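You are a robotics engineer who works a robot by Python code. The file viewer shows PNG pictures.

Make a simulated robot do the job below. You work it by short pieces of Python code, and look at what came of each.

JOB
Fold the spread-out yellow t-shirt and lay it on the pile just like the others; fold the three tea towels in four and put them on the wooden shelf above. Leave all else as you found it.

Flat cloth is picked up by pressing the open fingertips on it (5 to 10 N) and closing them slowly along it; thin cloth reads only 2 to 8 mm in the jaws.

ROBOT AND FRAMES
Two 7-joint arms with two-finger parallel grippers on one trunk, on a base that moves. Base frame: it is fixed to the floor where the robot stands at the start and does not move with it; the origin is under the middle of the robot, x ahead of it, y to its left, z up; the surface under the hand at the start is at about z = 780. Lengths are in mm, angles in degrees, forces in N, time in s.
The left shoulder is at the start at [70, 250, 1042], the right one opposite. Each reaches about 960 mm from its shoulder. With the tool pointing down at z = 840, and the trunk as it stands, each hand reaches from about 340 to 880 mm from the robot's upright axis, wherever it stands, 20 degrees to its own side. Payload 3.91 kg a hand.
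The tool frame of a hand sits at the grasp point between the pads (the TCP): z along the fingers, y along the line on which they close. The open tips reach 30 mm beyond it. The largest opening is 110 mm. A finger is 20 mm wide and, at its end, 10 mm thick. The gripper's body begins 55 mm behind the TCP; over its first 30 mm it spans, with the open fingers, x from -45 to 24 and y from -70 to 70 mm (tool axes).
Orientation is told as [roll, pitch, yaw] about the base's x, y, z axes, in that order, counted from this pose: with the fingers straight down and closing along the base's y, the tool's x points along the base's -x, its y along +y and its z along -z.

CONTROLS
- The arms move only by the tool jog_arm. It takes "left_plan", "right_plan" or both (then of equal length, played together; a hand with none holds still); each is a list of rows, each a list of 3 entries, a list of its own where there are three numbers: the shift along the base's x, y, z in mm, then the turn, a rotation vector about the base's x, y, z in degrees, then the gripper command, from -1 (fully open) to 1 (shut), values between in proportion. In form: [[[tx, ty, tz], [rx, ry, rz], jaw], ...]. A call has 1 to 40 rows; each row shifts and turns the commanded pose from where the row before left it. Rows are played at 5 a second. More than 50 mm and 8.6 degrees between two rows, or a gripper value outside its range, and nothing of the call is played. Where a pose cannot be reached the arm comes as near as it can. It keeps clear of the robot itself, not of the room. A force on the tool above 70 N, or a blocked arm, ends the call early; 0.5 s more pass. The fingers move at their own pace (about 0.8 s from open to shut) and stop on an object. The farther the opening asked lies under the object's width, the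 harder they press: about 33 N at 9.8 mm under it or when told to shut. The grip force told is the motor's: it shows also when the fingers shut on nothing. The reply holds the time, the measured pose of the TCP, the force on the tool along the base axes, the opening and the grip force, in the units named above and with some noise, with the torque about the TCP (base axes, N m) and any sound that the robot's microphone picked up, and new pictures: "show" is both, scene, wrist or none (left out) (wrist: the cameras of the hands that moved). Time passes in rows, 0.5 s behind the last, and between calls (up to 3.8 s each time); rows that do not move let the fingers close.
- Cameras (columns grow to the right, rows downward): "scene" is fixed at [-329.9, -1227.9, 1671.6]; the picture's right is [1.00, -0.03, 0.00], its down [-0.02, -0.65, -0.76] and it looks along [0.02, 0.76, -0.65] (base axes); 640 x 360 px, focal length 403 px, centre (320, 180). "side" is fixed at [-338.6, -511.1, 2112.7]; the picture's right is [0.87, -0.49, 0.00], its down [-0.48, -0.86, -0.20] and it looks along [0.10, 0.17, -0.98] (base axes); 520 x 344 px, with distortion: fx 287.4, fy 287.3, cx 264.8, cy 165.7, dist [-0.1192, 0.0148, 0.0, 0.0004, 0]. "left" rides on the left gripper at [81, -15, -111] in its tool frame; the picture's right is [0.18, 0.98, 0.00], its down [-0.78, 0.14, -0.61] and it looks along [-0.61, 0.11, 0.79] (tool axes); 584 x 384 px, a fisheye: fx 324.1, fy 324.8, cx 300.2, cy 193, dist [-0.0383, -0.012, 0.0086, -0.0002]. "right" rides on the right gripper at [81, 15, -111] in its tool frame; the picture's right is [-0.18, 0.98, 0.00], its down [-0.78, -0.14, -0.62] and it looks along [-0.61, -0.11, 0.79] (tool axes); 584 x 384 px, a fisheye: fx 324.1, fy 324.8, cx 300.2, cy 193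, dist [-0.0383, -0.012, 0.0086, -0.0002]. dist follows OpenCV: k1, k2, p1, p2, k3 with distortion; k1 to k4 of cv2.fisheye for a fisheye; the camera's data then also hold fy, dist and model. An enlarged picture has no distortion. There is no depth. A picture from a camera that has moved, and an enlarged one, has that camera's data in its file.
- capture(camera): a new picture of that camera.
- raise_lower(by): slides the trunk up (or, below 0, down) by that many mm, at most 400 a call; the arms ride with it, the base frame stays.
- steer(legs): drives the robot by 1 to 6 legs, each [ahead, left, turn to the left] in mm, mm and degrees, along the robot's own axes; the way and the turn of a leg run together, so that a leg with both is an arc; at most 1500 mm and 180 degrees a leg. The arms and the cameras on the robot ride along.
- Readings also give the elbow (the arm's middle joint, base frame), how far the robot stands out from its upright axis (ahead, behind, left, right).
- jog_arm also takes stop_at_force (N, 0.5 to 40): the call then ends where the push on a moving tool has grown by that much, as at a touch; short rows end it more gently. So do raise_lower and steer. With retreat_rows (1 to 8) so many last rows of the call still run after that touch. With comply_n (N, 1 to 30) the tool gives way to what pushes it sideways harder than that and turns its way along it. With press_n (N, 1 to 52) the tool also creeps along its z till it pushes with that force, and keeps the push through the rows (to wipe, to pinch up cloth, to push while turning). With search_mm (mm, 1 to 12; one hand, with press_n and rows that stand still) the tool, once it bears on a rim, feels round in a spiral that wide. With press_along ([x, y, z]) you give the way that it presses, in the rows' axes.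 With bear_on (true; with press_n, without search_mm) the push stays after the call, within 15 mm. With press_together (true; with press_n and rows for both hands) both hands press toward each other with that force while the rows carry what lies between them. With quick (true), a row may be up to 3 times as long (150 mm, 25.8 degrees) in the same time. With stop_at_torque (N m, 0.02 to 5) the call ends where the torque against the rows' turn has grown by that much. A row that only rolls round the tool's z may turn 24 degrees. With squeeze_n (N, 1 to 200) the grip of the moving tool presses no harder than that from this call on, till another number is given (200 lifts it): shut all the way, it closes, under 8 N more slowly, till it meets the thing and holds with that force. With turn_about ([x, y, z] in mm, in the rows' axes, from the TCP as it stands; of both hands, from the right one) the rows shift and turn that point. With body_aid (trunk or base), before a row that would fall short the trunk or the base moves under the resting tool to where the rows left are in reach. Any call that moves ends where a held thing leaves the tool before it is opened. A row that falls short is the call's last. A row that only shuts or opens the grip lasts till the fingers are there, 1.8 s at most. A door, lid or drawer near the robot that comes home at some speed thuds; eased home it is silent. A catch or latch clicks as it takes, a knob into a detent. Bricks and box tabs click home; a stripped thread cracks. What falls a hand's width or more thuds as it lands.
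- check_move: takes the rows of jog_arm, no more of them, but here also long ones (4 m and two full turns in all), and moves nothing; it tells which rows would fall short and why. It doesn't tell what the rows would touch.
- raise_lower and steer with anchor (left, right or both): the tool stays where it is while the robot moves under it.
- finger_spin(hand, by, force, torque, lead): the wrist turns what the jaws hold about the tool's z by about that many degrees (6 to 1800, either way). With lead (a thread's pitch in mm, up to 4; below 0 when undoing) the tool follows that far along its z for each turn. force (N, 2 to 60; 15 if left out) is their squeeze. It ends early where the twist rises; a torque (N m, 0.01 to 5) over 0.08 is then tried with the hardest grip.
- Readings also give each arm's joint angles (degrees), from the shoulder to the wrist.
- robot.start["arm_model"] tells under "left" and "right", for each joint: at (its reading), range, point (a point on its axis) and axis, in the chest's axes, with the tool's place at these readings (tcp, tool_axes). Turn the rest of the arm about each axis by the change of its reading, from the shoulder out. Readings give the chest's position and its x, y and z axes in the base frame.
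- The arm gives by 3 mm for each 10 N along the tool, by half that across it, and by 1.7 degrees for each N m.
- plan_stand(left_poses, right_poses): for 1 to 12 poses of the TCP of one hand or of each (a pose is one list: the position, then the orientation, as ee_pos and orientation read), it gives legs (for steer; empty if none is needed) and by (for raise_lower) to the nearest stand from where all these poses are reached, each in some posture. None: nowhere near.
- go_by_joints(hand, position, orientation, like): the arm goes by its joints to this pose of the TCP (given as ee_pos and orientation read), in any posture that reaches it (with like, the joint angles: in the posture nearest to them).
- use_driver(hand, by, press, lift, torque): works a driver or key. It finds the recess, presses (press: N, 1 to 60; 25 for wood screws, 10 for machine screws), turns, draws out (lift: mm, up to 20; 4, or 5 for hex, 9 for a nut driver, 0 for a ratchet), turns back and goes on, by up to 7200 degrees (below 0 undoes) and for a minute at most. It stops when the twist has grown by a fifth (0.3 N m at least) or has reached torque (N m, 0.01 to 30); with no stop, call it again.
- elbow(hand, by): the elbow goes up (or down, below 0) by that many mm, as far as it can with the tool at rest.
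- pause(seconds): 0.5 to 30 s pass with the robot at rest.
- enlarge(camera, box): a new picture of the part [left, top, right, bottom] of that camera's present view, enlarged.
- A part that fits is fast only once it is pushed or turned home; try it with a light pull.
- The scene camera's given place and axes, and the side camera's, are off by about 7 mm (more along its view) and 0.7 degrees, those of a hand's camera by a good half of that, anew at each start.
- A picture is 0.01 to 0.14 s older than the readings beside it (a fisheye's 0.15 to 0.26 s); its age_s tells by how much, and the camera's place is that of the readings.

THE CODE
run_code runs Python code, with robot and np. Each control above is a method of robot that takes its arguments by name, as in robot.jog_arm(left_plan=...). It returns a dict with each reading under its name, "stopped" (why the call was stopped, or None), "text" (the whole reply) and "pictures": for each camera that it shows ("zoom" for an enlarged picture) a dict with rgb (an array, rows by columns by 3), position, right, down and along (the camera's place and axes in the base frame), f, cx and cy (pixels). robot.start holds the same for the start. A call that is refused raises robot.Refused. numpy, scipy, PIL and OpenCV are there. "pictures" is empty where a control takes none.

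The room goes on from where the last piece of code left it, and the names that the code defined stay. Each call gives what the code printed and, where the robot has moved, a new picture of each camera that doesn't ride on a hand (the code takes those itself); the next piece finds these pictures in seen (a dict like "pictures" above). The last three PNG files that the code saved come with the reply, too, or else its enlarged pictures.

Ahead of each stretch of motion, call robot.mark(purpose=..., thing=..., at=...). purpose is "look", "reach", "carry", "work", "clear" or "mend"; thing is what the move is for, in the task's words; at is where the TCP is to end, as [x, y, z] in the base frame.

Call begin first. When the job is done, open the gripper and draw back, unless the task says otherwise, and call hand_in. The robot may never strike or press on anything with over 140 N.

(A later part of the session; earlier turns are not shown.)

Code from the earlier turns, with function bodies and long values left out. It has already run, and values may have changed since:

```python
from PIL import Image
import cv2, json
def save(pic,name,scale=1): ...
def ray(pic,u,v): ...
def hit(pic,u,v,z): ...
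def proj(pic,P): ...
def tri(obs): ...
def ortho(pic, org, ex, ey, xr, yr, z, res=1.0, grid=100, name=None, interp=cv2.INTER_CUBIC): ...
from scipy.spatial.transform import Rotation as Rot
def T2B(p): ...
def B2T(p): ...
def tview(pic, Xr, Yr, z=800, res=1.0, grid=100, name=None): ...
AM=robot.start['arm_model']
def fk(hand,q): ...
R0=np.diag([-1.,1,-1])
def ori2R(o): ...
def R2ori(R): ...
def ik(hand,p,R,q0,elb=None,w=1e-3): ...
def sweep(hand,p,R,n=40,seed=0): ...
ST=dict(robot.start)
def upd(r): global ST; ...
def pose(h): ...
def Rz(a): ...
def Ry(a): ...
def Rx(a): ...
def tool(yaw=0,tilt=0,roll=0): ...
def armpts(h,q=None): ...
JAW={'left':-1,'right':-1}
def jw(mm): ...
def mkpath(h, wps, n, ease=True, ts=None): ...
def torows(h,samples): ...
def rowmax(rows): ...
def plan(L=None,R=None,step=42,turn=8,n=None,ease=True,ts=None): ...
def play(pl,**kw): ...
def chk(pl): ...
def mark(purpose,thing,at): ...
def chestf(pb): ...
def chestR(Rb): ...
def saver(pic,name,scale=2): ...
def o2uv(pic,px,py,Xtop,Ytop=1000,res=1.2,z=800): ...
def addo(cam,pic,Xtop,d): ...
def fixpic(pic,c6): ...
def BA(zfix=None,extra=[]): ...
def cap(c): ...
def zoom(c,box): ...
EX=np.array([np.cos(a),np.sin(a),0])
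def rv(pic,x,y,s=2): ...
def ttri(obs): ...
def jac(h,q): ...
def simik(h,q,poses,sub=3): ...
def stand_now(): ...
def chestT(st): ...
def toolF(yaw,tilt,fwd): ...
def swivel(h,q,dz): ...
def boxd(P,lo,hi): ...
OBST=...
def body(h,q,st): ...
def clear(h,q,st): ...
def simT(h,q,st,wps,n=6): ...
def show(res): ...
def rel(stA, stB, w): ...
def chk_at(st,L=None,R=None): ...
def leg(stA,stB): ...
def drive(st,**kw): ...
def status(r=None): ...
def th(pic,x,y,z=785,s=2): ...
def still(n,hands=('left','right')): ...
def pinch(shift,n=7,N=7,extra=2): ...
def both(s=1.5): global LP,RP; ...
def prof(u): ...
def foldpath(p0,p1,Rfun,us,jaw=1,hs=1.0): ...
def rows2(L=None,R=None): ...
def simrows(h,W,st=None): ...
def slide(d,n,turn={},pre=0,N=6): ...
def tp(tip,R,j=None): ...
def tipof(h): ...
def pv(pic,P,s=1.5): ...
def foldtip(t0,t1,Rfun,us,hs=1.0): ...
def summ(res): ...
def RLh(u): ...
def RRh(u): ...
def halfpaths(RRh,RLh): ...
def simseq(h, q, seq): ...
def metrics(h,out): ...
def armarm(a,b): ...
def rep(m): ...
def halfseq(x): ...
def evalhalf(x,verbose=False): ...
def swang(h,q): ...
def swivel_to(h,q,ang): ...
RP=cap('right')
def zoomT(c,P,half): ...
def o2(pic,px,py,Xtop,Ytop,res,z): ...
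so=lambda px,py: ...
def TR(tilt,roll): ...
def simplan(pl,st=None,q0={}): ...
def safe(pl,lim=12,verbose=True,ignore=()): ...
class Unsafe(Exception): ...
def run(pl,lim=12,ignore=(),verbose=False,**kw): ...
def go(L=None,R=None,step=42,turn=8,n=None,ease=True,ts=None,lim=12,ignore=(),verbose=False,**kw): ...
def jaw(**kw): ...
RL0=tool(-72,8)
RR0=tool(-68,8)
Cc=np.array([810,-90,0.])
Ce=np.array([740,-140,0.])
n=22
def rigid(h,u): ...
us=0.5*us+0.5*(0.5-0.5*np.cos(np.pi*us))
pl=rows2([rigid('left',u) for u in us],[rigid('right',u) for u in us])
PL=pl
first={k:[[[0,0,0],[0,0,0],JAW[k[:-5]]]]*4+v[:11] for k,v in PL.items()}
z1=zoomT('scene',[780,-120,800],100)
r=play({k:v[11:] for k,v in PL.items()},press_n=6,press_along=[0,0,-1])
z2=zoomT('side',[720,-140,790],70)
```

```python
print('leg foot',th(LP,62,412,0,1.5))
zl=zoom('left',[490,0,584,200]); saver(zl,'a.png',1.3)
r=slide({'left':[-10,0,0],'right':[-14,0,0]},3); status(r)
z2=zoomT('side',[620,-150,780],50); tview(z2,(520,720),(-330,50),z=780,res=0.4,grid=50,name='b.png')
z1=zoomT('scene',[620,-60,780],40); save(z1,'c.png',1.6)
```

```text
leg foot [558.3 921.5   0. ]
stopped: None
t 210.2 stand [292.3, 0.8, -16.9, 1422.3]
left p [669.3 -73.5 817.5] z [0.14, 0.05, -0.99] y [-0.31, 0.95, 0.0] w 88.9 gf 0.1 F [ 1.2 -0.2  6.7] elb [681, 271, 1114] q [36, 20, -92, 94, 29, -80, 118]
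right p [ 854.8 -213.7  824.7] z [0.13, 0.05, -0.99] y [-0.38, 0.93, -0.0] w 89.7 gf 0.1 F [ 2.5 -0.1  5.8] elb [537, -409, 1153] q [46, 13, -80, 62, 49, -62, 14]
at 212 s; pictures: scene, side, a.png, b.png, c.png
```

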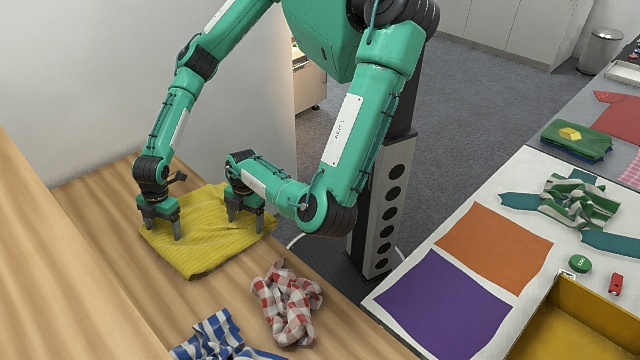

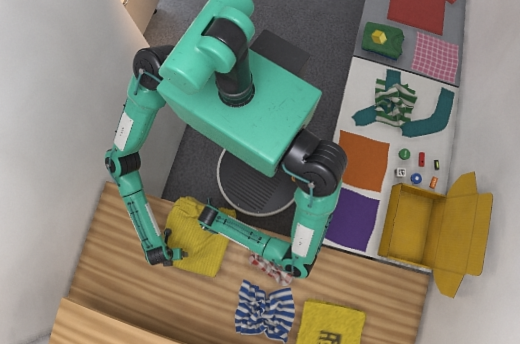

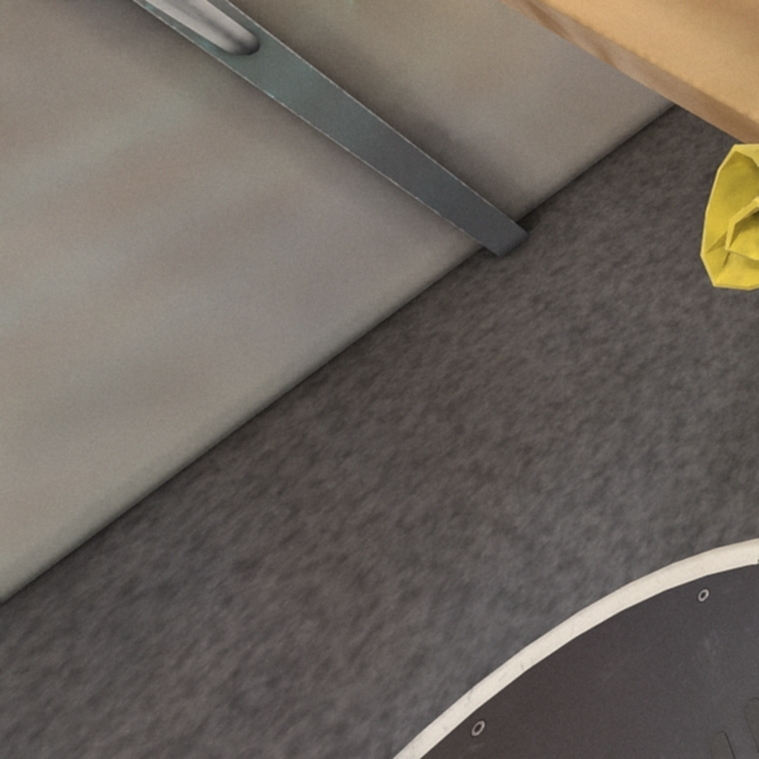

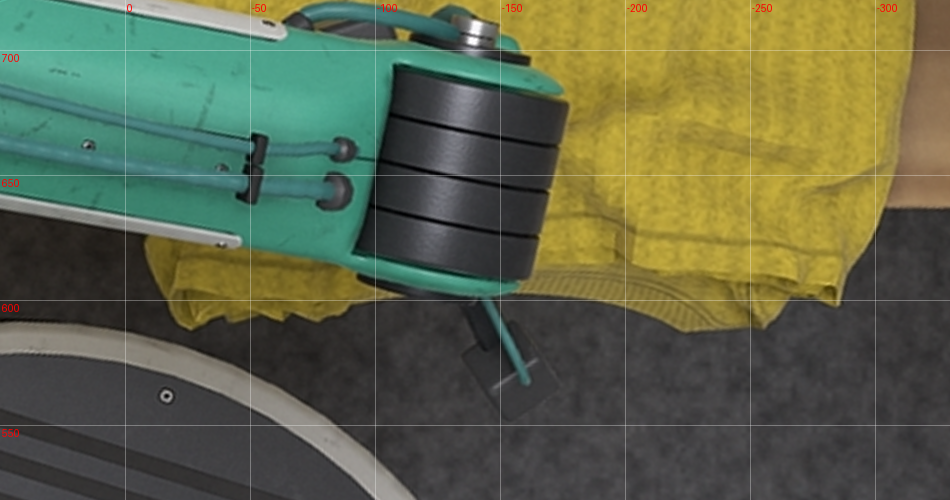

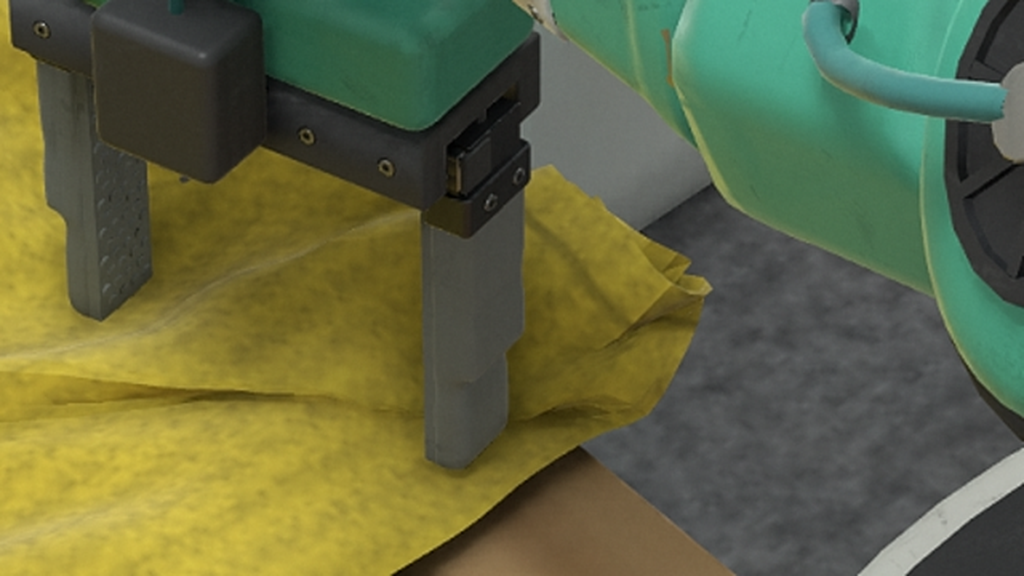

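```python
def clampR(h,pitch,az): return Rz(az)@Ry(-pitch)@Rz(-90 if h=='left' else 90)@R0
pL,RL=pose('left'); pR,RR=pose('right')
Lw=[(pL+[0,0,55],RL,-1),tp([600,-40,880],clampR('left',40,-10),-1),tp([555,-18,778],clampR('left',84,-20),-1)]
Rw=[(pR+[0,0,55],RR,-1),tp([640,-265,890],clampR('right',40,10),-1),tp([555,-290,778],clampR('right',84,20),-1)]
pl=plan(L=Lw,R=Rw,ts=[.14,.6,1]); print(len(pl['left_plan'])); print(safe(pl,30))
for h,W in(('left',Lw),('right',Rw)): show(simT(h,ST[h+'_joint angles'],stand_now(),W))
```

```text
35
left {'err': np.float64(55.8), 'cl': {'chest': 45}, 'jm': [87, 25, 5, 28, 112, 4, 53]} qend [21, 9, -133, 72, -52, -111, 45]
right {'err': np.float64(0.0), 'cl': {'wall': -23}, 'jm': [84, 36, 40, 24, 57, 47, 109]} qend [18, 43, -106, 76, -107, -67, 63]
  UNSAFE {'wall': -23}
arm-arm 81
False
  p [669, -73, 872] q [39, 22, -90, 102, 32, -86, 119] elb [698, 278, 1127] {} 
  p [581, -37, 903] q [60, 3, -140, 116, 14, -101, 59] elb [762, 129, 1209] {} 
  p [527, -8, 781] q [21, 9, -133, 72, -52, -111, 45] elb [570, 227, 1045] {} ERR 7
  p [855, -214, 880] q [49, 16, -79, 72, 50, -68, 18] elb [544, -436, 1169] {} 
  p [621, -268, 913] q [45, 50, -107, 120, -11, -53, -6] elb [380, -597, 1227] {'wall': -16} 
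  p [527, -300, 781] q [16, 43, -104, 76, -108, -66, 63] elb [293, -530, 1128] {'wall': -16}
at 212 s; pictures: scene, side
```

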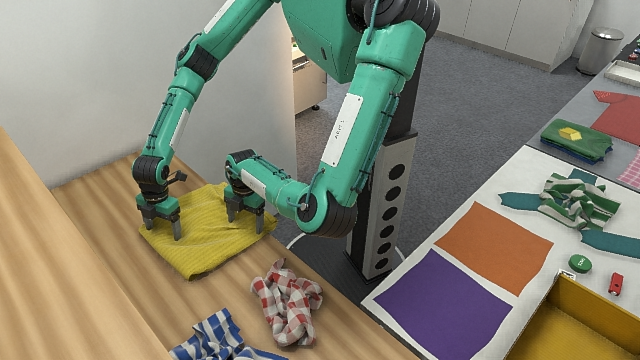

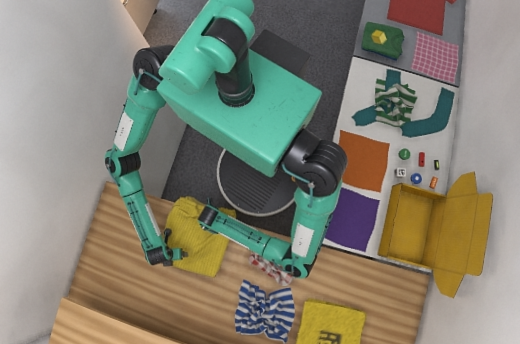

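```python
def simpath(h,q,seq,label=''):
    o=simseq(h,q,seq); m=metrics(h,o); print(label,h,rep(m),[np.round(k[0]).astype(int).tolist() for k in o if k[3]][-1],'sw',int(swang(h,o[-1][0]))); return m
now=stand_now()
for S4 in[(70,70,-17,now[3]),(30,60,-12,now[3])]:
    print(S4); M={}
    for h,sg,Y in(('left',-1,-45),('right',1,-262)):
        p,R=pose(h); up=(p+[0,0,70],R); after=rel(now,S4,up)
        pre=tp([555,Y-sg*27,778],clampR(h,84,20*sg)); cl=tp([630,Y,785],clampR(h,84,20*sg))
        l1=tp([720,Y,950],Ry(30)@cl[1]); l2=tp([780,Y,1200],Ry(45)@cl[1])
        seq=[(now,p,R),(now,)+up,(S4,)+after,(S4,)+pre[:2],(S4,)+cl[:2],(S4,)+l1[:2],(S4,)+l2[:2]]
        print(after[0]); M[h]=simpath(h,ST[h+'_joint angles'],seq)
    print(armarm(M['left'],M['right']))
```

```text
(70, 70, -17, 1422.3)
[446.9  -4.9 887.5]
 left {'err': np.float64(0.1), 'cl': {}, 'jm': [56, 22, 3, 40, 111, 13, 52]} [114, 25, -132, 103, 53, -41, 20] sw 126
[ 632.1 -145.4  894.7]
 right {'err': np.float64(782.6), 'cl': {'wall': -14}, 'jm': [46, 35, 54, 43, 45, 19, 81]} [4, 19, -41, 71, -63, -2, 4] sw 37
91.17113441564788
(30, 60, -12, 1422.3)
[412.   18.2 887.5]
 left {'err': np.float64(0.2), 'cl': {}, 'jm': [57, 21, 6, 40, 102, 16, 52]} [113, 17, -134, 92, 62, -32, 12] sw 131
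[ 608.8 -105.6  894.7]
 right {'err': np.float64(34.6), 'cl': {}, 'jm': [63, 38, 8, 40, 46, 45, 81]} [106, 33, -127, 79, 118, -23, -79] sw 120
91.17113441564788
at 212 s; pictures: none, as the robot has not moved
```

```python
OBST['brR']=([1115,-378,1098],[1400,-352,1117]); OBST['brL']=([1115,312,1098],[1400,338,1117]); OBST['pile']=([865,380,783],[1205,680,811])
PILEYAW=4.5
def pilept(h,s,z,pitch,sep=217):
    # s: distance along the pile's long axis from its front edge middle
    sg=1 if h=='right' else -1; Q=Rz(PILEYAW); p=np.array([875,516,0])+Q@[s,-sg*sep/2,0]; p[2]=z
    return tp(p,Q@Ry(84-pitch)@clampR(h,84,20*sg))
S4=(30,60,-12,now[3])
for S5 in[(540,230,15,1422),(560,260,10,1380),(520,270,12,1380)]:
    print(S5); M={}
    for h,sg,Y in(('left',-1,-45),('right',1,-262)):
        p,R=pose(h); up=(p+[0,0,70],R); after=rel(now,S4,up)
        pre=tp([555,Y-sg*27,778],clampR(h,84,20*sg)); cl=tp([630,Y,785],clampR(h,84,20*sg))
        l1=tp([730,Y,930],Ry(20)@cl[1]); l2=tp([760,Y,1160],Ry(25)@cl[1])
        top=pilept(h,-10,1160,59); toprel=rel(S5,(S4[0],S4[1],S4[2],S5[3]),top)
        seq=[(now,p,R),(now,)+up,(S4,)+after,(S4,)+pre[:2],(S4,)+cl[:2],(S4,)+l1[:2],(S4,)+l2[:2],((S4[0],S4[1],S4[2],S5[3]),)+toprel[:2]]
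        m=simpath(h,ST[h+'_joint angles'],seq,'pick'); print('   toprel',toprel[0])
        seq=[(S5,)+top[:2]]+[(S5,)+pilept(h,*a)[:2] for a in[(-5,1095,55),(100,985,45),(200,885,32),(270,835,22),(315,845,22)]]
        M[h]=simpath(h,m['q'],seq,'lay ')
    print(armarm(M['left'],M['right']))
```

```text
(540, 230, 15, 1422)
pick left {'err': np.float64(29.4), 'cl': {}, 'jm': [63, 21, 5, 5, 132, 16, 52]} [91, 100, -129, 139, 0, -12, -16] sw 108
   toprel [ 472.3  285.5 1174.7]
lay  left {'err': np.float64(5.0), 'cl': {'lwall': -47}, 'jm': [75, 48, 6, 3, 132, 91, 108]} [73, 26, -130, 52, -30, 24, 62] sw 129
pick right {'err': np.float64(225.8), 'cl': {'chest': 18}, 'jm': [60, 17, 5, 10, 50, 9, 81]} [93, -6, -121, 132, 25, -106, 52] sw 109
   toprel [ 381.4   66.1 1174.7]
lay  right {'err': np.float64(0.4), 'cl': {'shelf': -52, 'brL': -33, 'chest': -11}, 'jm': [83, 12, 5, 14, 100, 5, 115]} [78, -1, -142, 60, 64, -17, 14] sw 133
192.27736759409635
(560, 260, 10, 1380)
pick left {'err': np.float64(84.5), 'cl': {}, 'jm': [61, 21, 6, 5, 128, 16, 52]} [62, 107, -103, 139, -36, -8, 24] sw 117
   toprel [ 421.2  302.8 1174.7]
lay  left {'err': np.float64(66.3), 'cl': {'lwall': -72}, 'jm': [71, 44, 56, 5, 86, 72, 91]} [46, 43, -71, 72, 78, -43, -81] sw 81
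pick right {'err': np.float64(225.8), 'cl': {'chest': -11}, 'jm': [58, 15, 5, 4, 50, 8, 81]} [99, -8, -116, 138, 31, -107, 53] sw 111
   toprel [ 349.8   76.4 1174.7]
lay  right {'err': np.float64(0.4), 'cl': {'shelf': -51, 'brL': -35, 'chest': -40}, 'jm': [69, 3, 3, 8, 105, 8, 105]} [84, -3, -144, 70, 59, -18, 21] sw 136
168.4417167181727
(520, 270, 12, 1380)
pick left {'err': np.float64(78.2), 'cl': {}, 'jm': [60, 21, 6, 6, 132, 16, 52]} [85, 96, -118, 138, 8, -16, -17] sw 105
   toprel [ 461.9  263.6 1174.7]
lay  left {'err': np.float64(60.7), 'cl': {'lwall': -83}, 'jm': [92, 54, 17, 6, 39, 88, 77]} [75, 31, -123, 62, 125, -23, -95] sw 121
pick right {'err': np.float64(225.8), 'cl': {'chest': -9}, 'jm': [58, 15, 5, 4, 50, 6, 81]} [99, -8, -118, 139, 31, -109, 56] sw 112
   toprel [ 382.6   39.8 1174.7]
lay  right {'err': np.float64(0.6), 'cl': {'shelf': -52, 'brL': -31, 'chest': -2}, 'jm': [73, 15, 5, 7, 94, 9, 113]} [83, 1, -142, 65, 70, -17, 5] sw 134
192.28680165422023
at 212 s; pictures: none, as the robot has not moved
```

```python
AZ=15
def pilept(h,s,z,pitch,sep=217,P0=74):
    sg=1 if h=='right' else -1; Q=Rz(PILEYAW); p=np.array([875,516,0])+Q@[s,-sg*sep/2,0]; p[2]=z
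    return tp(p,Q@Ry(P0-pitch)@clampR(h,P0,AZ*sg))
def setz(st,z): return (st[0],st[1],st[2],z)
now=stand_now()
for S4,S5 in[((40,0,-14,1200),(470,230,22,1400)),((40,0,-14,1200),(450,240,20,1350))]:
    print(S4,S5); M={}
    for h,sg,Y in(('left',-1,-45),('right',1,-262)):
        p,R=pose(h); up=(p+[0,0,70],R); S4h=setz(S4,now[3]); after=rel(now,S4h,up)
        pre=tp([555,Y-sg*20,780],clampR(h,74,AZ*sg)); cl=tp([630,Y,787],clampR(h,74,AZ*sg))
        preH=rel(S4,S4h,pre)
        m=simpath(h,ST[h+'_joint angles'],[(now,p,R),(now,)+up,(S4h,)+after,(S4h,)+preH[:2]],'to pre'); 
        q=swivel_to(h,m['q'],22); print('   swiv',np.round(q))
        l1=tp([720,Y,950],Ry(14)@cl[1]); S4u=setz(S4,S5[3]); l2=rel(S4,S4u,l1)
        top=pilept(h,-10,1160,60); toprel=rel(S5,S4u,top)
        m=simpath(h,q,[(S4,)+pre[:2],(S4,)+cl[:2],(S4,)+l1[:2],(S4u,)+l2[:2],(S4u,)+toprel[:2]],'pick'); print('   toprel',toprel[0],l2[0])
        seq=[(S5,)+top[:2]]+[(S5,)+pilept(h,*a)[:2] for a in[(-5,1095,55),(100,985,45),(200,885,32),(270,835,22),(315,845,22)]]
        M[h]=simpath(h,m['q'],seq,'lay ')
        q=swivel_to(h,m['q'],25); simpath(h,q,seq,'lay25 ')
```

```text
(40, 0, -14, 1200) (470, 230, 22, 1400)
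to pre left {'err': np.float64(0.0), 'cl': {}, 'jm': [94, 31, 4, 29, 132, 6, 52]} [75, 14, -143, 115, -12, -105, 49] sw 117
   swiv [ -3.  24. -49. 115. -53. -56. -18.]
pick left {'err': np.float64(0.2), 'cl': {'white': -52}, 'jm': [68, 43, 99, 6, 115, 38, 113]} [5, 64, -22, 138, 38, -42, -59] sw 71
   toprel [ 566.5  110.5 1174.8] [ 695.   -37.5 1164.8]
lay  left {'err': np.float64(5.1), 'cl': {'lwall': 17}, 'jm': [71, 24, 96, 9, 98, 61, 56]} [58, 1, -48, 15, 66, -51, -116] sw 46
lay25  left {'err': np.float64(5.1), 'cl': {}, 'jm': [60, 21, 129, 9, 119, 43, 53]} [56, -2, -16, 15, 36, -54, -119] sw 14
to pre right {'err': np.float64(0.0), 'cl': {'wall': -19}, 'jm': [111, 38, 51, 34, 114, 45, 151]} [45, 52, -95, 110, -50, -39, 21] sw 93
   swiv [  -9.   18.  -14.  110.   39.  -24. -115.]
pick right {'err': np.float64(0.1), 'cl': {'chest': -52}, 'jm': [52, 5, 99, 11, 110, 39, 57]} [-14, -18, -48, 133, -54, -76, -66] sw -23
   toprel [ 445.3  -87.2 1174.8] [ 695.  -269.5 1164.8]
lay  right {'err': np.float64(0.1), 'cl': {'shelf': 12, 'brL': 6, 'chest': -38}, 'jm': [50, 7, 101, 13, 113, 41, 102]} [32, -9, -6, 55, -1, -63, -70] sw -5
lay25  right {'err': np.float64(0.1), 'cl': {'shelf': 1, 'brL': 0, 'chest': 44}, 'jm': [84, 30, 79, 13, 130, 10, 125]} [40, 8, -45, 55, 26, -58, -47] sw 38
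(40, 0, -14, 1200) (450, 240, 20, 1350)
to pre left {'err': np.float64(0.0), 'cl': {}, 'jm': [94, 31, 4, 29, 132, 6, 52]} [75, 14, -143, 115, -12, -105, 49] sw 117
   swiv [ -3.  24. -49. 115. -53. -56. -18.]
pick left {'err': np.float64(1.1), 'cl': {'white': -52}, 'jm': [68, 43, 99, 3, 115, 38, 111]} [10, 60, -16, 141, 44, -54, -61] sw 63
   toprel [ 573.3  109.3 1174.8] [ 695.   -37.5 1114.8]
lay  left {'err': np.float64(0.3), 'cl': {'lwall': 8}, 'jm': [73, 29, 101, 6, 106, 55, 65]} [57, 6, -44, 26, 58, -57, -107] sw 43
lay25  left {'err': np.float64(0.2), 'cl': {}, 'jm': [66, 24, 127, 6, 120, 37, 60]} [54, 1, -19, 26, 36, -61, -112] sw 17
to pre right {'err': np.float64(0.0), 'cl': {'wall': -19}, 'jm': [111, 38, 51, 34, 114, 45, 151]} [45, 52, -95, 110, -50, -39, 21] sw 93
   swiv [  -9.   18.  -14.  110.   39.  -24. -115.]
pick right {'err': np.float64(0.1), 'cl': {'chest': -37}, 'jm': [62, 5, 98, 9, 115, 27, 57]} [-2, -18, -49, 135, -49, -88, -70] sw -13
   toprel [ 459.1  -92.5 1174.8] [ 695.  -269.5 1114.8]
lay  right {'err': np.float64(0.1), 'cl': {'shelf': 13, 'brL': 6, 'chest': -29}, 'jm': [60, 7, 100, 10, 118, 29, 101]} [35, -10, -7, 58, 0, -68, -71] sw -4
lay25  right {'err': np.float64(0.0), 'cl': {'shelf': 13, 'brL': 5}, 'jm': [85, 26, 85, 10, 134, 6, 119]} [41, 5, -38, 58, 23, -65, -53] sw 30
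at 212 s; pictures: none, as the robot has not moved
```

```python
mark('reach','yellow t-shirt',[600,-40,792])
pL,RL=pose('left'); pR,RR=pose('right')
r=go(L=[(pL+[0,0,40],RL,-1),(pL+[60,0,90],tool(0,20),-1)],R=[(pR+[0,0,40],RR,-1),(pR+[-30,-50,90],tool(25,20),-1)],verbose=True)
S4=(20,60,-10,stand_now()[3])
print([{k:int(v) for h in('left','right') for k,v in clear(h,ST[h+'_joint angles'],np.array(stand_now())+(np.array(S4)-stand_now())*s).items() if v<60} for s in(0,.25,.5,.75,1)])
r=drive(S4); status(r); print(swang('left',ST['left_joint angles']),swang('right',ST['right_joint angles']))
for h,sg,Y in(('left',-1,-45),('right',1,-262)):
    pre=tp([555,Y-sg*20,780],clampR(h,76,AZ*sg)); cl=tp([630,Y,787],clampR(h,76,AZ*sg)); l1=tp([720,Y,950],Ry(14)@cl[1]); l2=tp([730,Y,1160],Ry(16)@cl[1]); st=stand_now()
    for ang in(None,20,35):
        q=ST[h+'_joint angles'] if ang is None else swivel_to(h,ST[h+'_joint angles'],ang)
        m=simpath(h,q,[(st,)+pose(h),(st,)+pre[:2],(st,)+cl[:2]],str(ang)); simpath(h,m['q'],[(st,)+cl[:2],(st,)+l1[:2],(st,)+l2[:2]],'    lift')
```

```text
left {'err': np.float64(0.0), 'cl': {}, 'jm': [103, 44, 52, 39, 134, 28, 53]} qend [47, 24, -95, 105, 26, -85, 106]
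right {'err': np.float64(0.0), 'cl': {}, 'jm': [112, 37, 67, 56, 114, 48, 154]} qend [46, 31, -77, 88, 47, -59, 17]
arm-arm 81
[{}, {}, {}, {}, {}]
stopped: None
t 216.4 stand [18.3, 64.0, -10.3, 1421.8]
left p [462.5  39.8 905.2] z [0.33, 0.04, -0.94] y [-0.13, 0.99, 0.0] w 109.9 gf 0.0 F [-0.7 -0.6 -0.8] elb [424, 393, 1166] q [47, 24, -96, 105, 26, -85, 107]
right p [ 579.8 -137.8  911.7] z [0.28, 0.18, -0.94] y [-0.53, 0.85, 0.0] w 109.6 gf 0.1 F [ 0.4 -0.1 -0.3] elb [263, -423, 1178] q [46, 30, -76, 88, 47, -60, 17]
70.6151359443613 70.81689953870448
None left {'err': np.float64(0.0), 'cl': {}, 'jm': [114, 19, 4, 42, 140, 24, 69]} [51, -4, -142, 52, -17, -73, 57] sw 116
    lift left {'err': np.float64(0.1), 'cl': {}, 'jm': [69, 23, 7, 44, 142, 44, 118]} [101, 15, -127, 100, 22, -61, 32] sw 122
20 left {'err': np.float64(0.0), 'cl': {}, 'jm': [77, 29, 45, 42, 112, 23, 107]} [35, 6, -101, 52, -50, -61, 39] sw 71
    lift left {'err': np.float64(0.1), 'cl': {}, 'jm': [104, 33, 50, 44, 121, 43, 142]} [66, 24, -83, 100, 9, -72, -7] sw 75
35 left {'err': np.float64(0.0), 'cl': {}, 'jm': [87, 27, 31, 42, 123, 22, 96]} [41, 4, -115, 52, -39, -66, 44] sw 87
    lift left {'err': np.float64(0.1), 'cl': {}, 'jm': [92, 32, 35, 44, 131, 46, 135]} [78, 24, -98, 100, 14, -69, 5] sw 90
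None right {'err': np.float64(0.5), 'cl': {}, 'jm': [82, 52, 65, 52, 49, 59, 92]} [27, 29, -74, 54, -115, -30, 80] sw 81
    lift right {'err': np.float64(193.9), 'cl': {'chest': 19}, 'jm': [62, 14, 80, 36, 6, 40, 101]} [28, -9, 13, 97, -158, 75, 58] sw -14
20 right {'err': np.float64(0.0), 'cl': {}, 'jm': [65, 35, 111, 52, 137, 40, 122]} [10, 14, -21, 54, -27, 22, -50] sw 31
    lift right {'err': np.float64(0.5), 'cl': {}, 'jm': [79, 44, 50, 47, 135, 89, 134]} [79, 49, -97, 97, 29, -26, -25] sw 95
35 right {'err': np.float64(0.2), 'cl': {}, 'jm': [64, 32, 99, 52, 116, 45, 134]} [9, 9, -10, 54, -48, 26, -38] sw 18
    lift right {'err': np.float64(2.3), 'cl': {}, 'jm': [77, 40, 31, 47, 112, 93, 152]} [92, 47, -116, 97, 16, -22, -2] sw 108
at 216 s; pictures: scene, side
```

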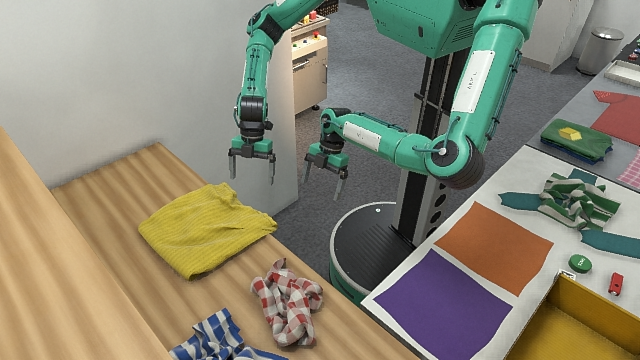

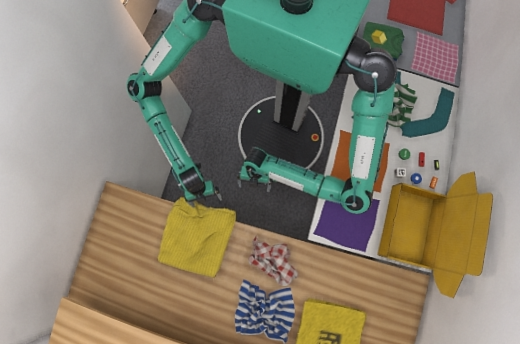

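```python
def simik(h,q,poses,sub=2):
    q=np.array(q,float); rg=np.array(AM[h]['range']); out=[]
    for p,R in poses:
        for it in range(14):
            t,a,pts,J=jac(h,q); e=np.concatenate([(p-t)/1000,Rot.from_matrix(R@a.T).as_rotvec()])
            if it>=1 and np.linalg.norm(e[:3])<3e-4 and np.linalg.norm(e[3:])<2e-3: break
            act=np.ones(7)
            for k in range(3):
                Jw=J*act; dq=np.degrees(Jw.T@np.linalg.solve(Jw@Jw.T+2e-4*np.eye(6),e))
                bad=((q+dq<rg[:,0]+3)&(dq<0))|((q+dq>rg[:,1]-3)&(dq>0))
                if not bad.any(): break
                act[bad]=0
            m=np.abs(dq).max()
            if m>5: dq*=5/m
            q=q+dq
        t,a,pts=fk(h,q); out.append((q.copy(),pts,np.linalg.norm(p-t)))
    return out
Lw=[tp([500,0,830],clampR('left',45,-8),-1),tp([550,-24,785],clampR('left',76,-AZ),-1)]
Rw=[tp([530,-250,870],clampR('right',45,12),-1),tp([550,-283,785],clampR('right',76,AZ),-1)]
r=go(L=Lw,R=Rw,verbose=True,lim=30); status(r); both()
```

```text
left {'err': np.float64(0.3), 'cl': {}, 'jm': [106, 21, 4, 39, 138, 28, 66]} qend [50, -2, -143, 65, -18, -85, 55]
right {'err': np.float64(0.3), 'cl': {}, 'jm': [77, 54, 55, 41, 49, 56, 97]} qend [18, 37, -70, 66, -115, -33, 75]
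arm-arm 81
stopped: None
t 221.8 stand [18.4, 64.0, -10.3, 1421.7]
left p [522.3 -15.4 792.5] z [0.94, -0.25, -0.25] y [0.24, -0.07, 0.97] w 109.9 gf 0.0 F [-1.  -0.2 -1.6] elb [391, 275, 1118] q [42, 6, -126, 65, -34, -80, 45]
right p [ 521.7 -290.4  792.2] z [0.94, 0.25, -0.24] y [-0.23, -0.06, -0.97] w 109.6 gf 0.1 F [ 0.6  1.1 -0.7] elb [106, -436, 1108] q [17, 37, -68, 65, -117, -32, 76]
at 222 s; pictures: scene, side, l.png, r.png
```

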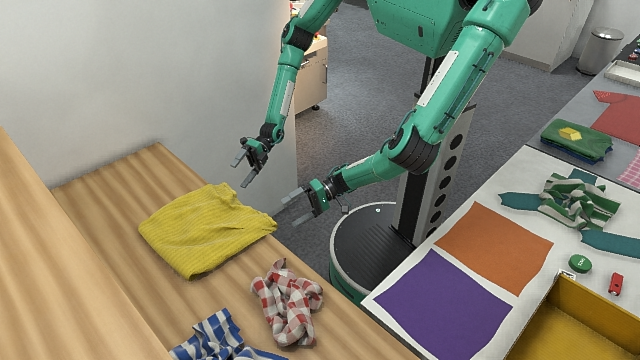

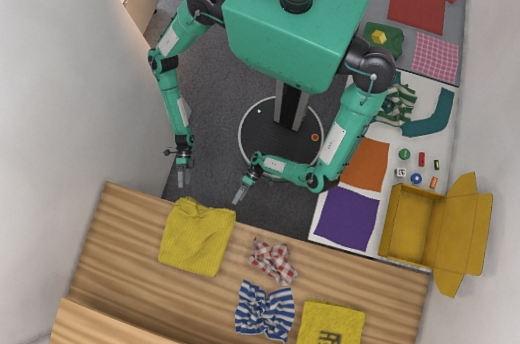

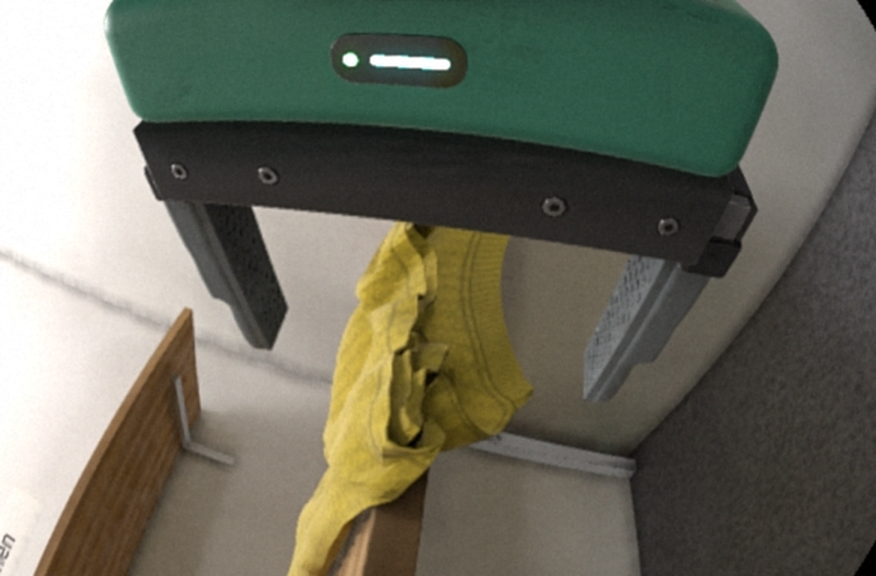

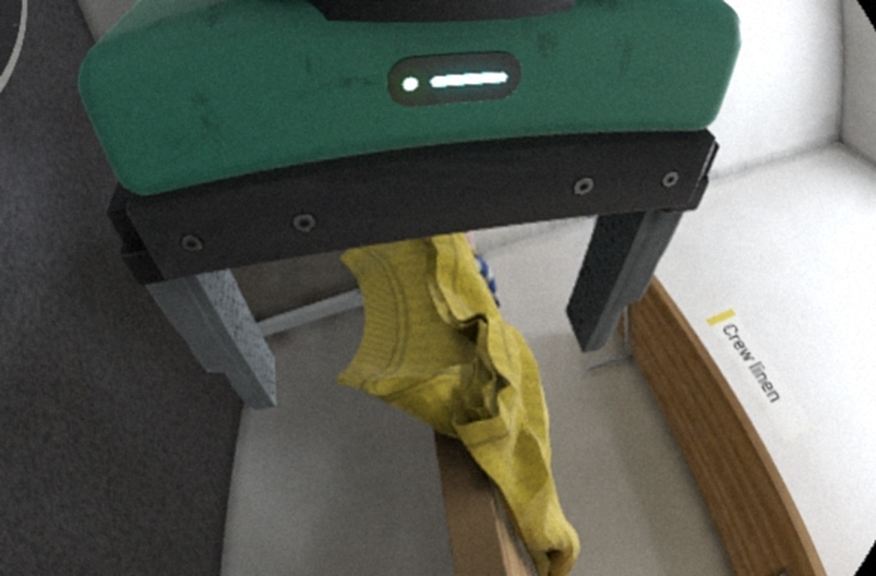

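```python
def vview(pic,target,fov=50,size=(900,600),name=None):
    # upright pinhole view from the picture's position toward a table-frame target
    o=np.array(pic['position']); al=T2B(target)-o; al/=np.linalg.norm(al); rt=np.cross(al,[0,0,1.]); 
    if np.linalg.norm(rt)<0.15: rt=np.cross(al,EX)
    rt/=np.linalg.norm(rt); dn=np.cross(al,rt); f=size[0]/2/np.tan(np.radians(fov/2))
    u,v=np.meshgrid(np.arange(size[0])+.5,np.arange(size[1])+.5)
    D=((u-size[0]/2)/f)[...,None]*rt+((v-size[1]/2)/f)[...,None]*dn+al
    uv=proj(pic,(o+D*500).reshape(-1,3)).reshape(u.shape+(2,)).astype(np.float32)
    im=cv2.remap(np.asarray(pic['rgb']).astype(np.uint8),uv[...,0]-.5,uv[...,1]-.5,cv2.INTER_CUBIC)
    if name: Image.fromarray(im).save(name)
    return dict(rgb=im,position=o,right=rt,down=dn,along=al,f=f,cx=size[0]/2,cy=size[1]/2)
zl=zoom('left',[200,30,400,250]); zr=zoom('right',[190,50,390,250])
VL=vview(zl,[600,-90,775],48,name='a.png'); VR=vview(zr,[600,-225,775],48,name='b.png')
z2=zoomT('side',[620,-150,780],50); tview(z2,(520,720),(-330,50),z=780,res=0.4,grid=50,name='c.png')
```

```text
at 222 s; pictures: a.png, b.png, c.png
```

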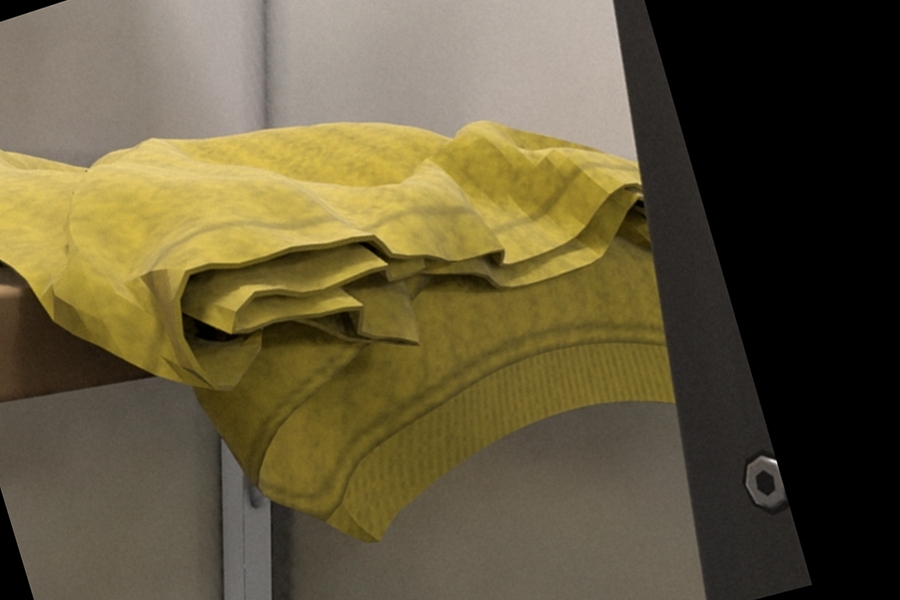

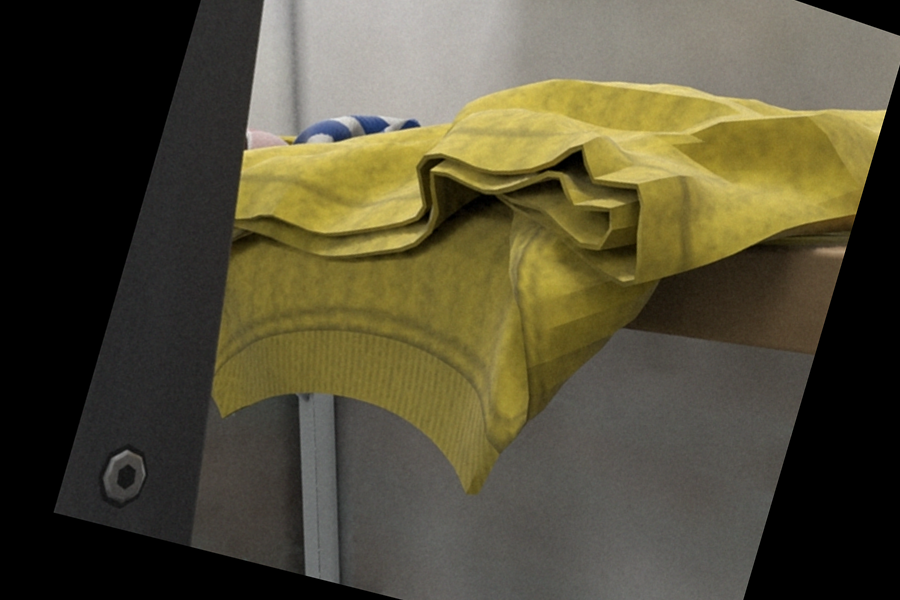

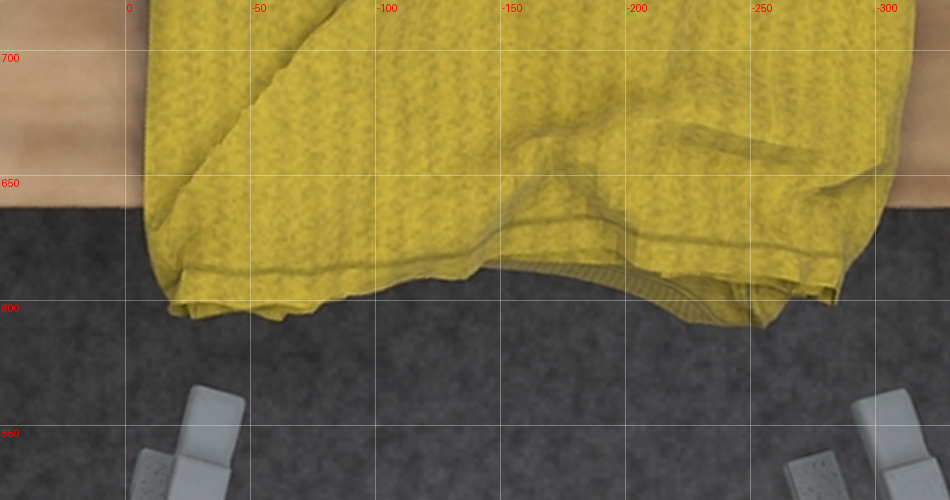

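```python
def hitX(pic,u,v,X):
    o,d=ray(pic,u,v); o=B2T(o); d=B2T(d); return o+d*(X-o[0])/d[0]
print('L collar pt',ttri([(VL,378,541),(VR,224,416)]))
for n,uv in dict(sh=(262,490),hem=(230,389),hemtop=(190,272),edge=(10,285)).items(): print('L',n,hitX(VL,*uv,638 if n=='edge' else 600))
for n,uv in dict(col=(473,493),sh=(520,432),hem=(632,283),hemtop=(638,183),edge=(830,250)).items(): print('R',n,hitX(VR,*uv,638 if n=='edge' else 592 if n in('col','sh') else 600))
```

```text
L collar pt (array([620.7, -83.4, 713.9]), array([3.4, 3.4]))
L sh [600.  -32.  741.3]
L hem [600.  -24.8 763.6]
L hemtop [600.  -16.6 787.5]
L edge [638.    0.4 783.6]
R col [ 592.  -240.9  732.9]
R sh [ 592.  -255.2  750. ]
R hem [ 600.  -277.8  783.6]
R hemtop [ 600.  -278.6  803.5]
R edge [ 638.  -300.4  789.4]
at 222 s; pictures: none, as the robot has not moved
```

```python
def W(h,X,z,w,pitch=88):
    sg=1 if h=='right' else -1; Y=(-255 if h=='right' else -55)+sg*(X-629)*np.tan(np.radians(AZ))*(X<629)
    return tp([X,Y,z],clampR(h,pitch,AZ*sg),jw(w))
r=go(L=[W('left',585,777,110),W('left',658,777,110)],R=[W('right',585,779,110),W('right',650,779,110)],step=25,verbose=True,ignore=('table',)); status(r)
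both()
```

```text
left {'err': np.float64(0.2), 'cl': {'chest': 42}, 'jm': [101, 12, 19, 16, 122, 35, 107]} qend [35, -11, -128, 18, -42, -66, 65]
right {'err': np.float64(0.2), 'cl': {}, 'jm': [83, 40, 72, 28, 37, 65, 77]} qend [29, 17, -75, 30, -127, -50, 95]
arm-arm 157
stopped: None
t 224.2 stand [18.4, 64.0, -10.3, 1421.6]
left p [628.7 -48.1 776.1] z [0.97, -0.26, -0.03] y [0.03, -0.01, 1.0] w 109.9 gf 0.0 F [-1.   0.1 -1.8] elb [315, 164, 1092] q [33, -12, -123, 15, -48, -64, 66]
right p [ 621.1 -262.2  780.2] z [0.97, 0.26, -0.04] y [-0.04, -0.01, -1.0] w 109.6 gf 0.0 F [ 0.2  1.3 -0.9] elb [214, -332, 1087] q [29, 18, -76, 31, -126, -50, 94]
at 224 s; pictures: scene, side, l.png, r.png
```

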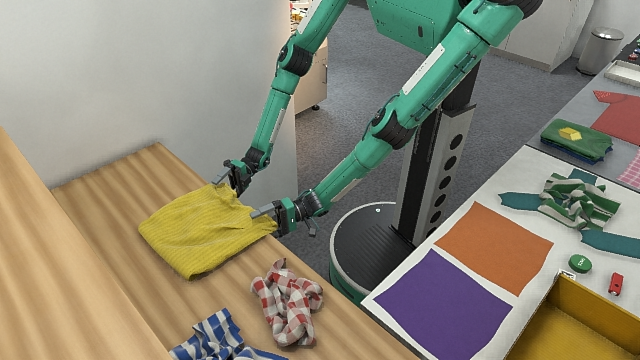

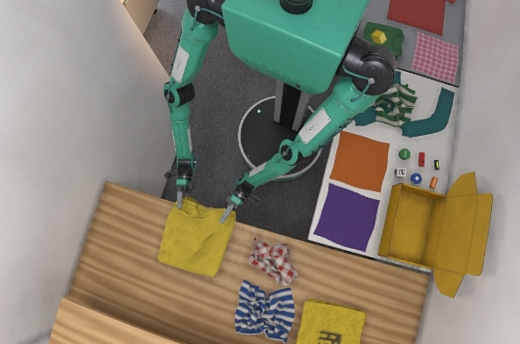

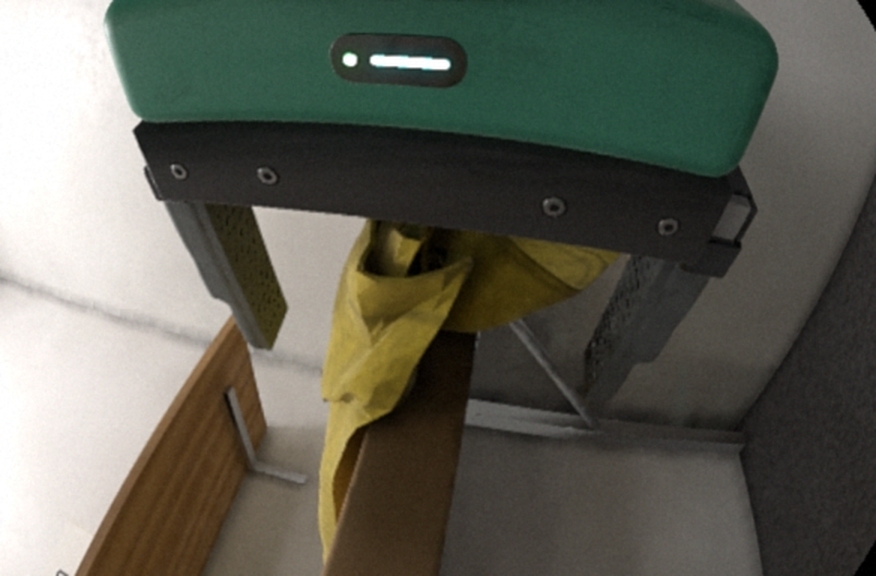

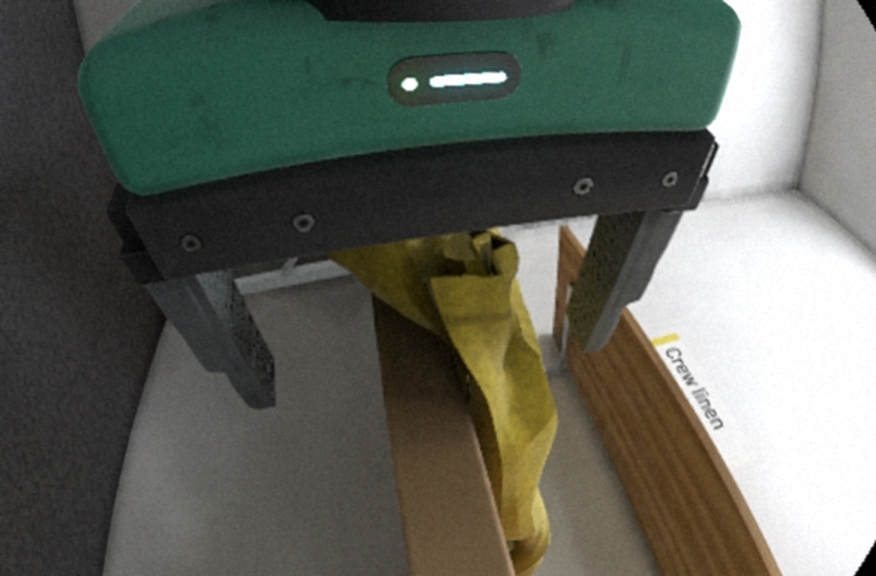

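```python
print([hitX(*rv(LP,x,y,1.5),638) for x,y in[(440,570),(470,380),(326,570)]],[hitX(*rv(RP,x,y,1.5),638) for x,y in[(408,570),(510,570)]])
def WW(h,X,z,w):
    sg=1 if h=='right' else -1; Y=(-255 if h=='right' else -55)
    return tp([X,Y,z],clampR(h,88,AZ*sg),jw(w))
Ls=[WW('left',*a) for a in[(651,780,104),(643,784,98),(635,787,90),(629,790,78),(628,792,62),(628,793,46),(628,793,30),(628,792,15),(628,791,0)]]
Rs=[WW('right',*a) for a in[(646,782,104),(640,785,98),(634,789,90),(629,792,78),(628,795,62),(628,796,46),(628,796,30),(628,795,15),(628,794,0)]]
r=run(rows2(Ls,Rs),ignore=('table',)); r=jaw(left=1,right=1); status(r); both()
z2=zoomT('side',[620,-150,780],50); tview(z2,(520,720),(-330,50),z=790,res=0.4,grid=50,name='c.png')
```

```text
[array([638. ,  26.3, 761.2]), array([638. , -26.7, 761.2]), array([638. ,  31.5, 783. ])] [array([ 638. , -332.6,  763.9]), array([ 638. , -337.6,  785.8])]
stopped: None
t 232.6 stand [18.4, 64.0, -10.3, 1421.6]
left p [598.1 -47.2 793. ] z [0.96, -0.26, -0.03] y [0.03, -0.02, 1.0] w 7.5 gf 21.4 F [-1.  -0.  -1.7] elb [355, 216, 1100] q [38, -3, -121, 38, -46, -73, 54]
right p [ 598.7 -262.2  794.9] z [0.97, 0.26, -0.03] y [-0.03, -0.01, -1.0] w 7.3 gf 23.5 F [ 0.3  1.8 -1. ] elb [183, -366, 1088] q [26, 24, -73, 44, -124, -47, 87]
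at 233 s; pictures: scene, side, l.png, r.png, c.png
```

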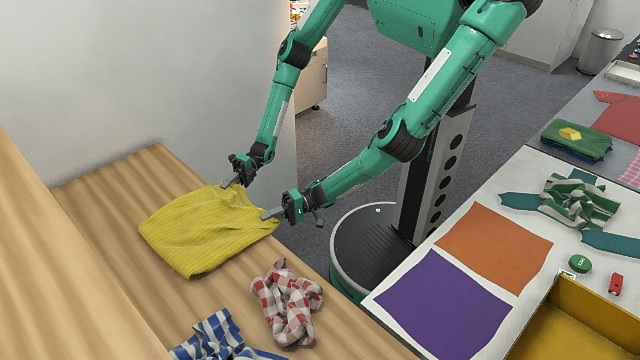

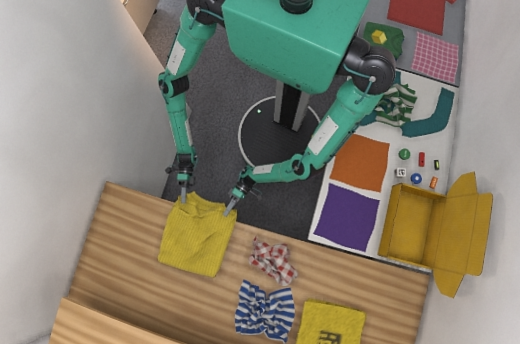

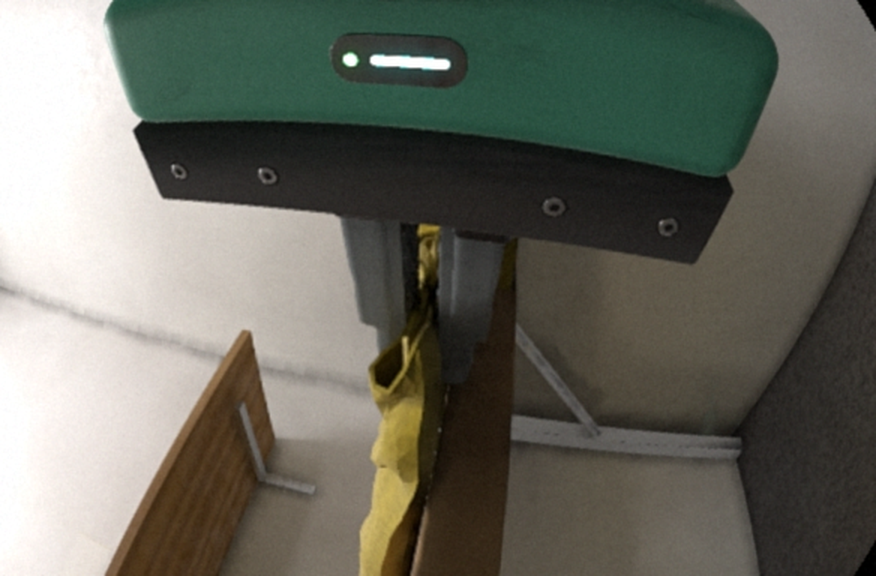

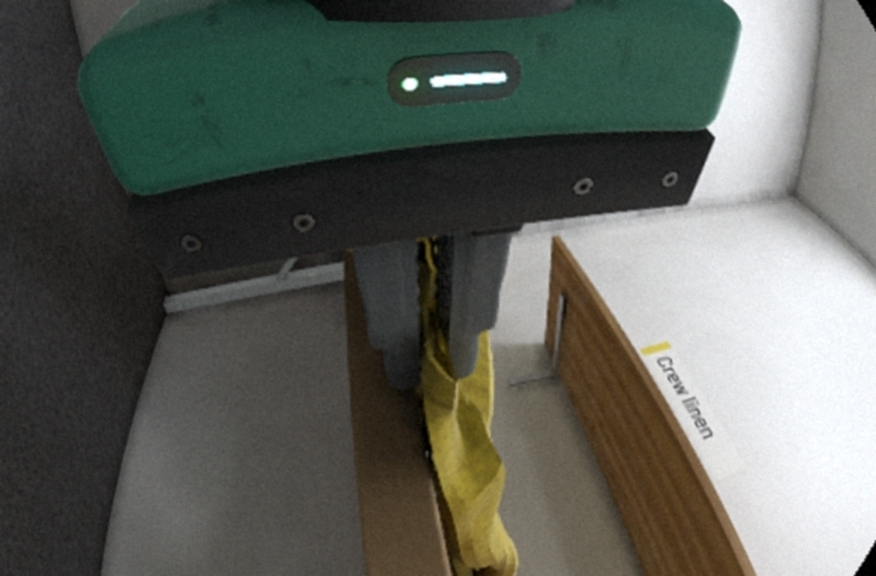

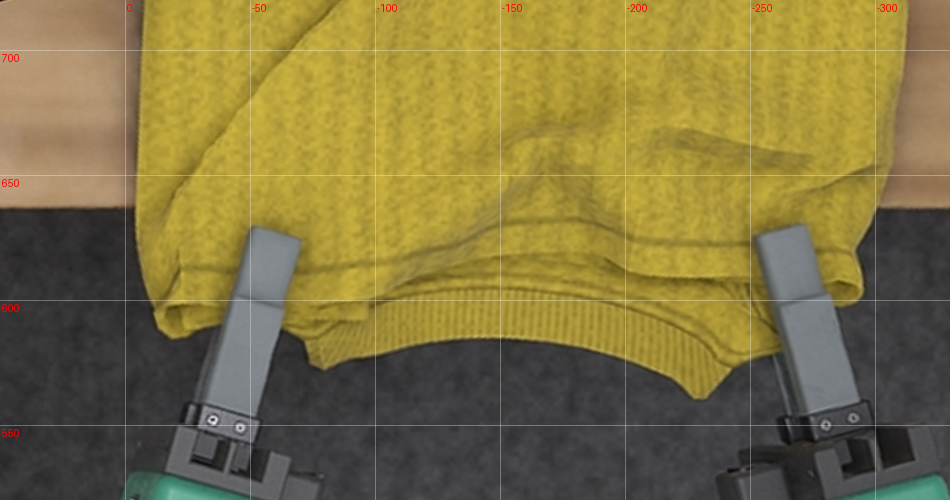

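```python
status()
def CW(h,X,z,pitch,dY=0):
    sg=1 if h=='right' else -1; Y=(-255 if h=='right' else -55)+dY
    return tp([X,Y,z],Ry(88-pitch)@clampR(h,88,AZ*sg),1)
Lw=[CW('left',*a) for a in[(670,870,78),(750,990,66),(770,1160,58)]]
Rw=[CW('right',*a) for a in[(670,872,78),(750,992,66),(770,1162,58)]]
mark('carry','yellow t-shirt',[1130,425,860])
pl=plan(L=Lw,R=Rw,step=30); print(safe(pl,30,ignore=('table',)))
```

```text
t 232.6 stand [18.4, 64.0, -10.3, 1421.6]
left p [598.1 -47.2 793. ] z [0.96, -0.26, -0.03] y [0.03, -0.02, 1.0] w 7.5 gf 21.4 F [-1.  -0.  -1.7] elb [355, 216, 1100] q [38, -3, -121, 38, -46, -73, 54]
right p [ 598.7 -262.2  794.9] z [0.97, 0.26, -0.03] y [-0.03, -0.01, -1.0] w 7.3 gf 23.5 F [ 0.3  1.8 -1. ] elb [183, -366, 1088] q [26, 24, -73, 44, -124, -47, 87]
left {'err': np.float64(0.2), 'cl': {}, 'jm': [88, 21, 27, 38, 119, 42, 119]} qend [82, 21, -101, 92, 19, -62, 8]
right {'err': np.float64(0.2), 'cl': {}, 'jm': [84, 38, 74, 44, 19, 54, 86]} qend [34, 15, -14, 90, -145, 61, 86]
arm-arm 154
True
at 233 s; pictures: scene, side
```

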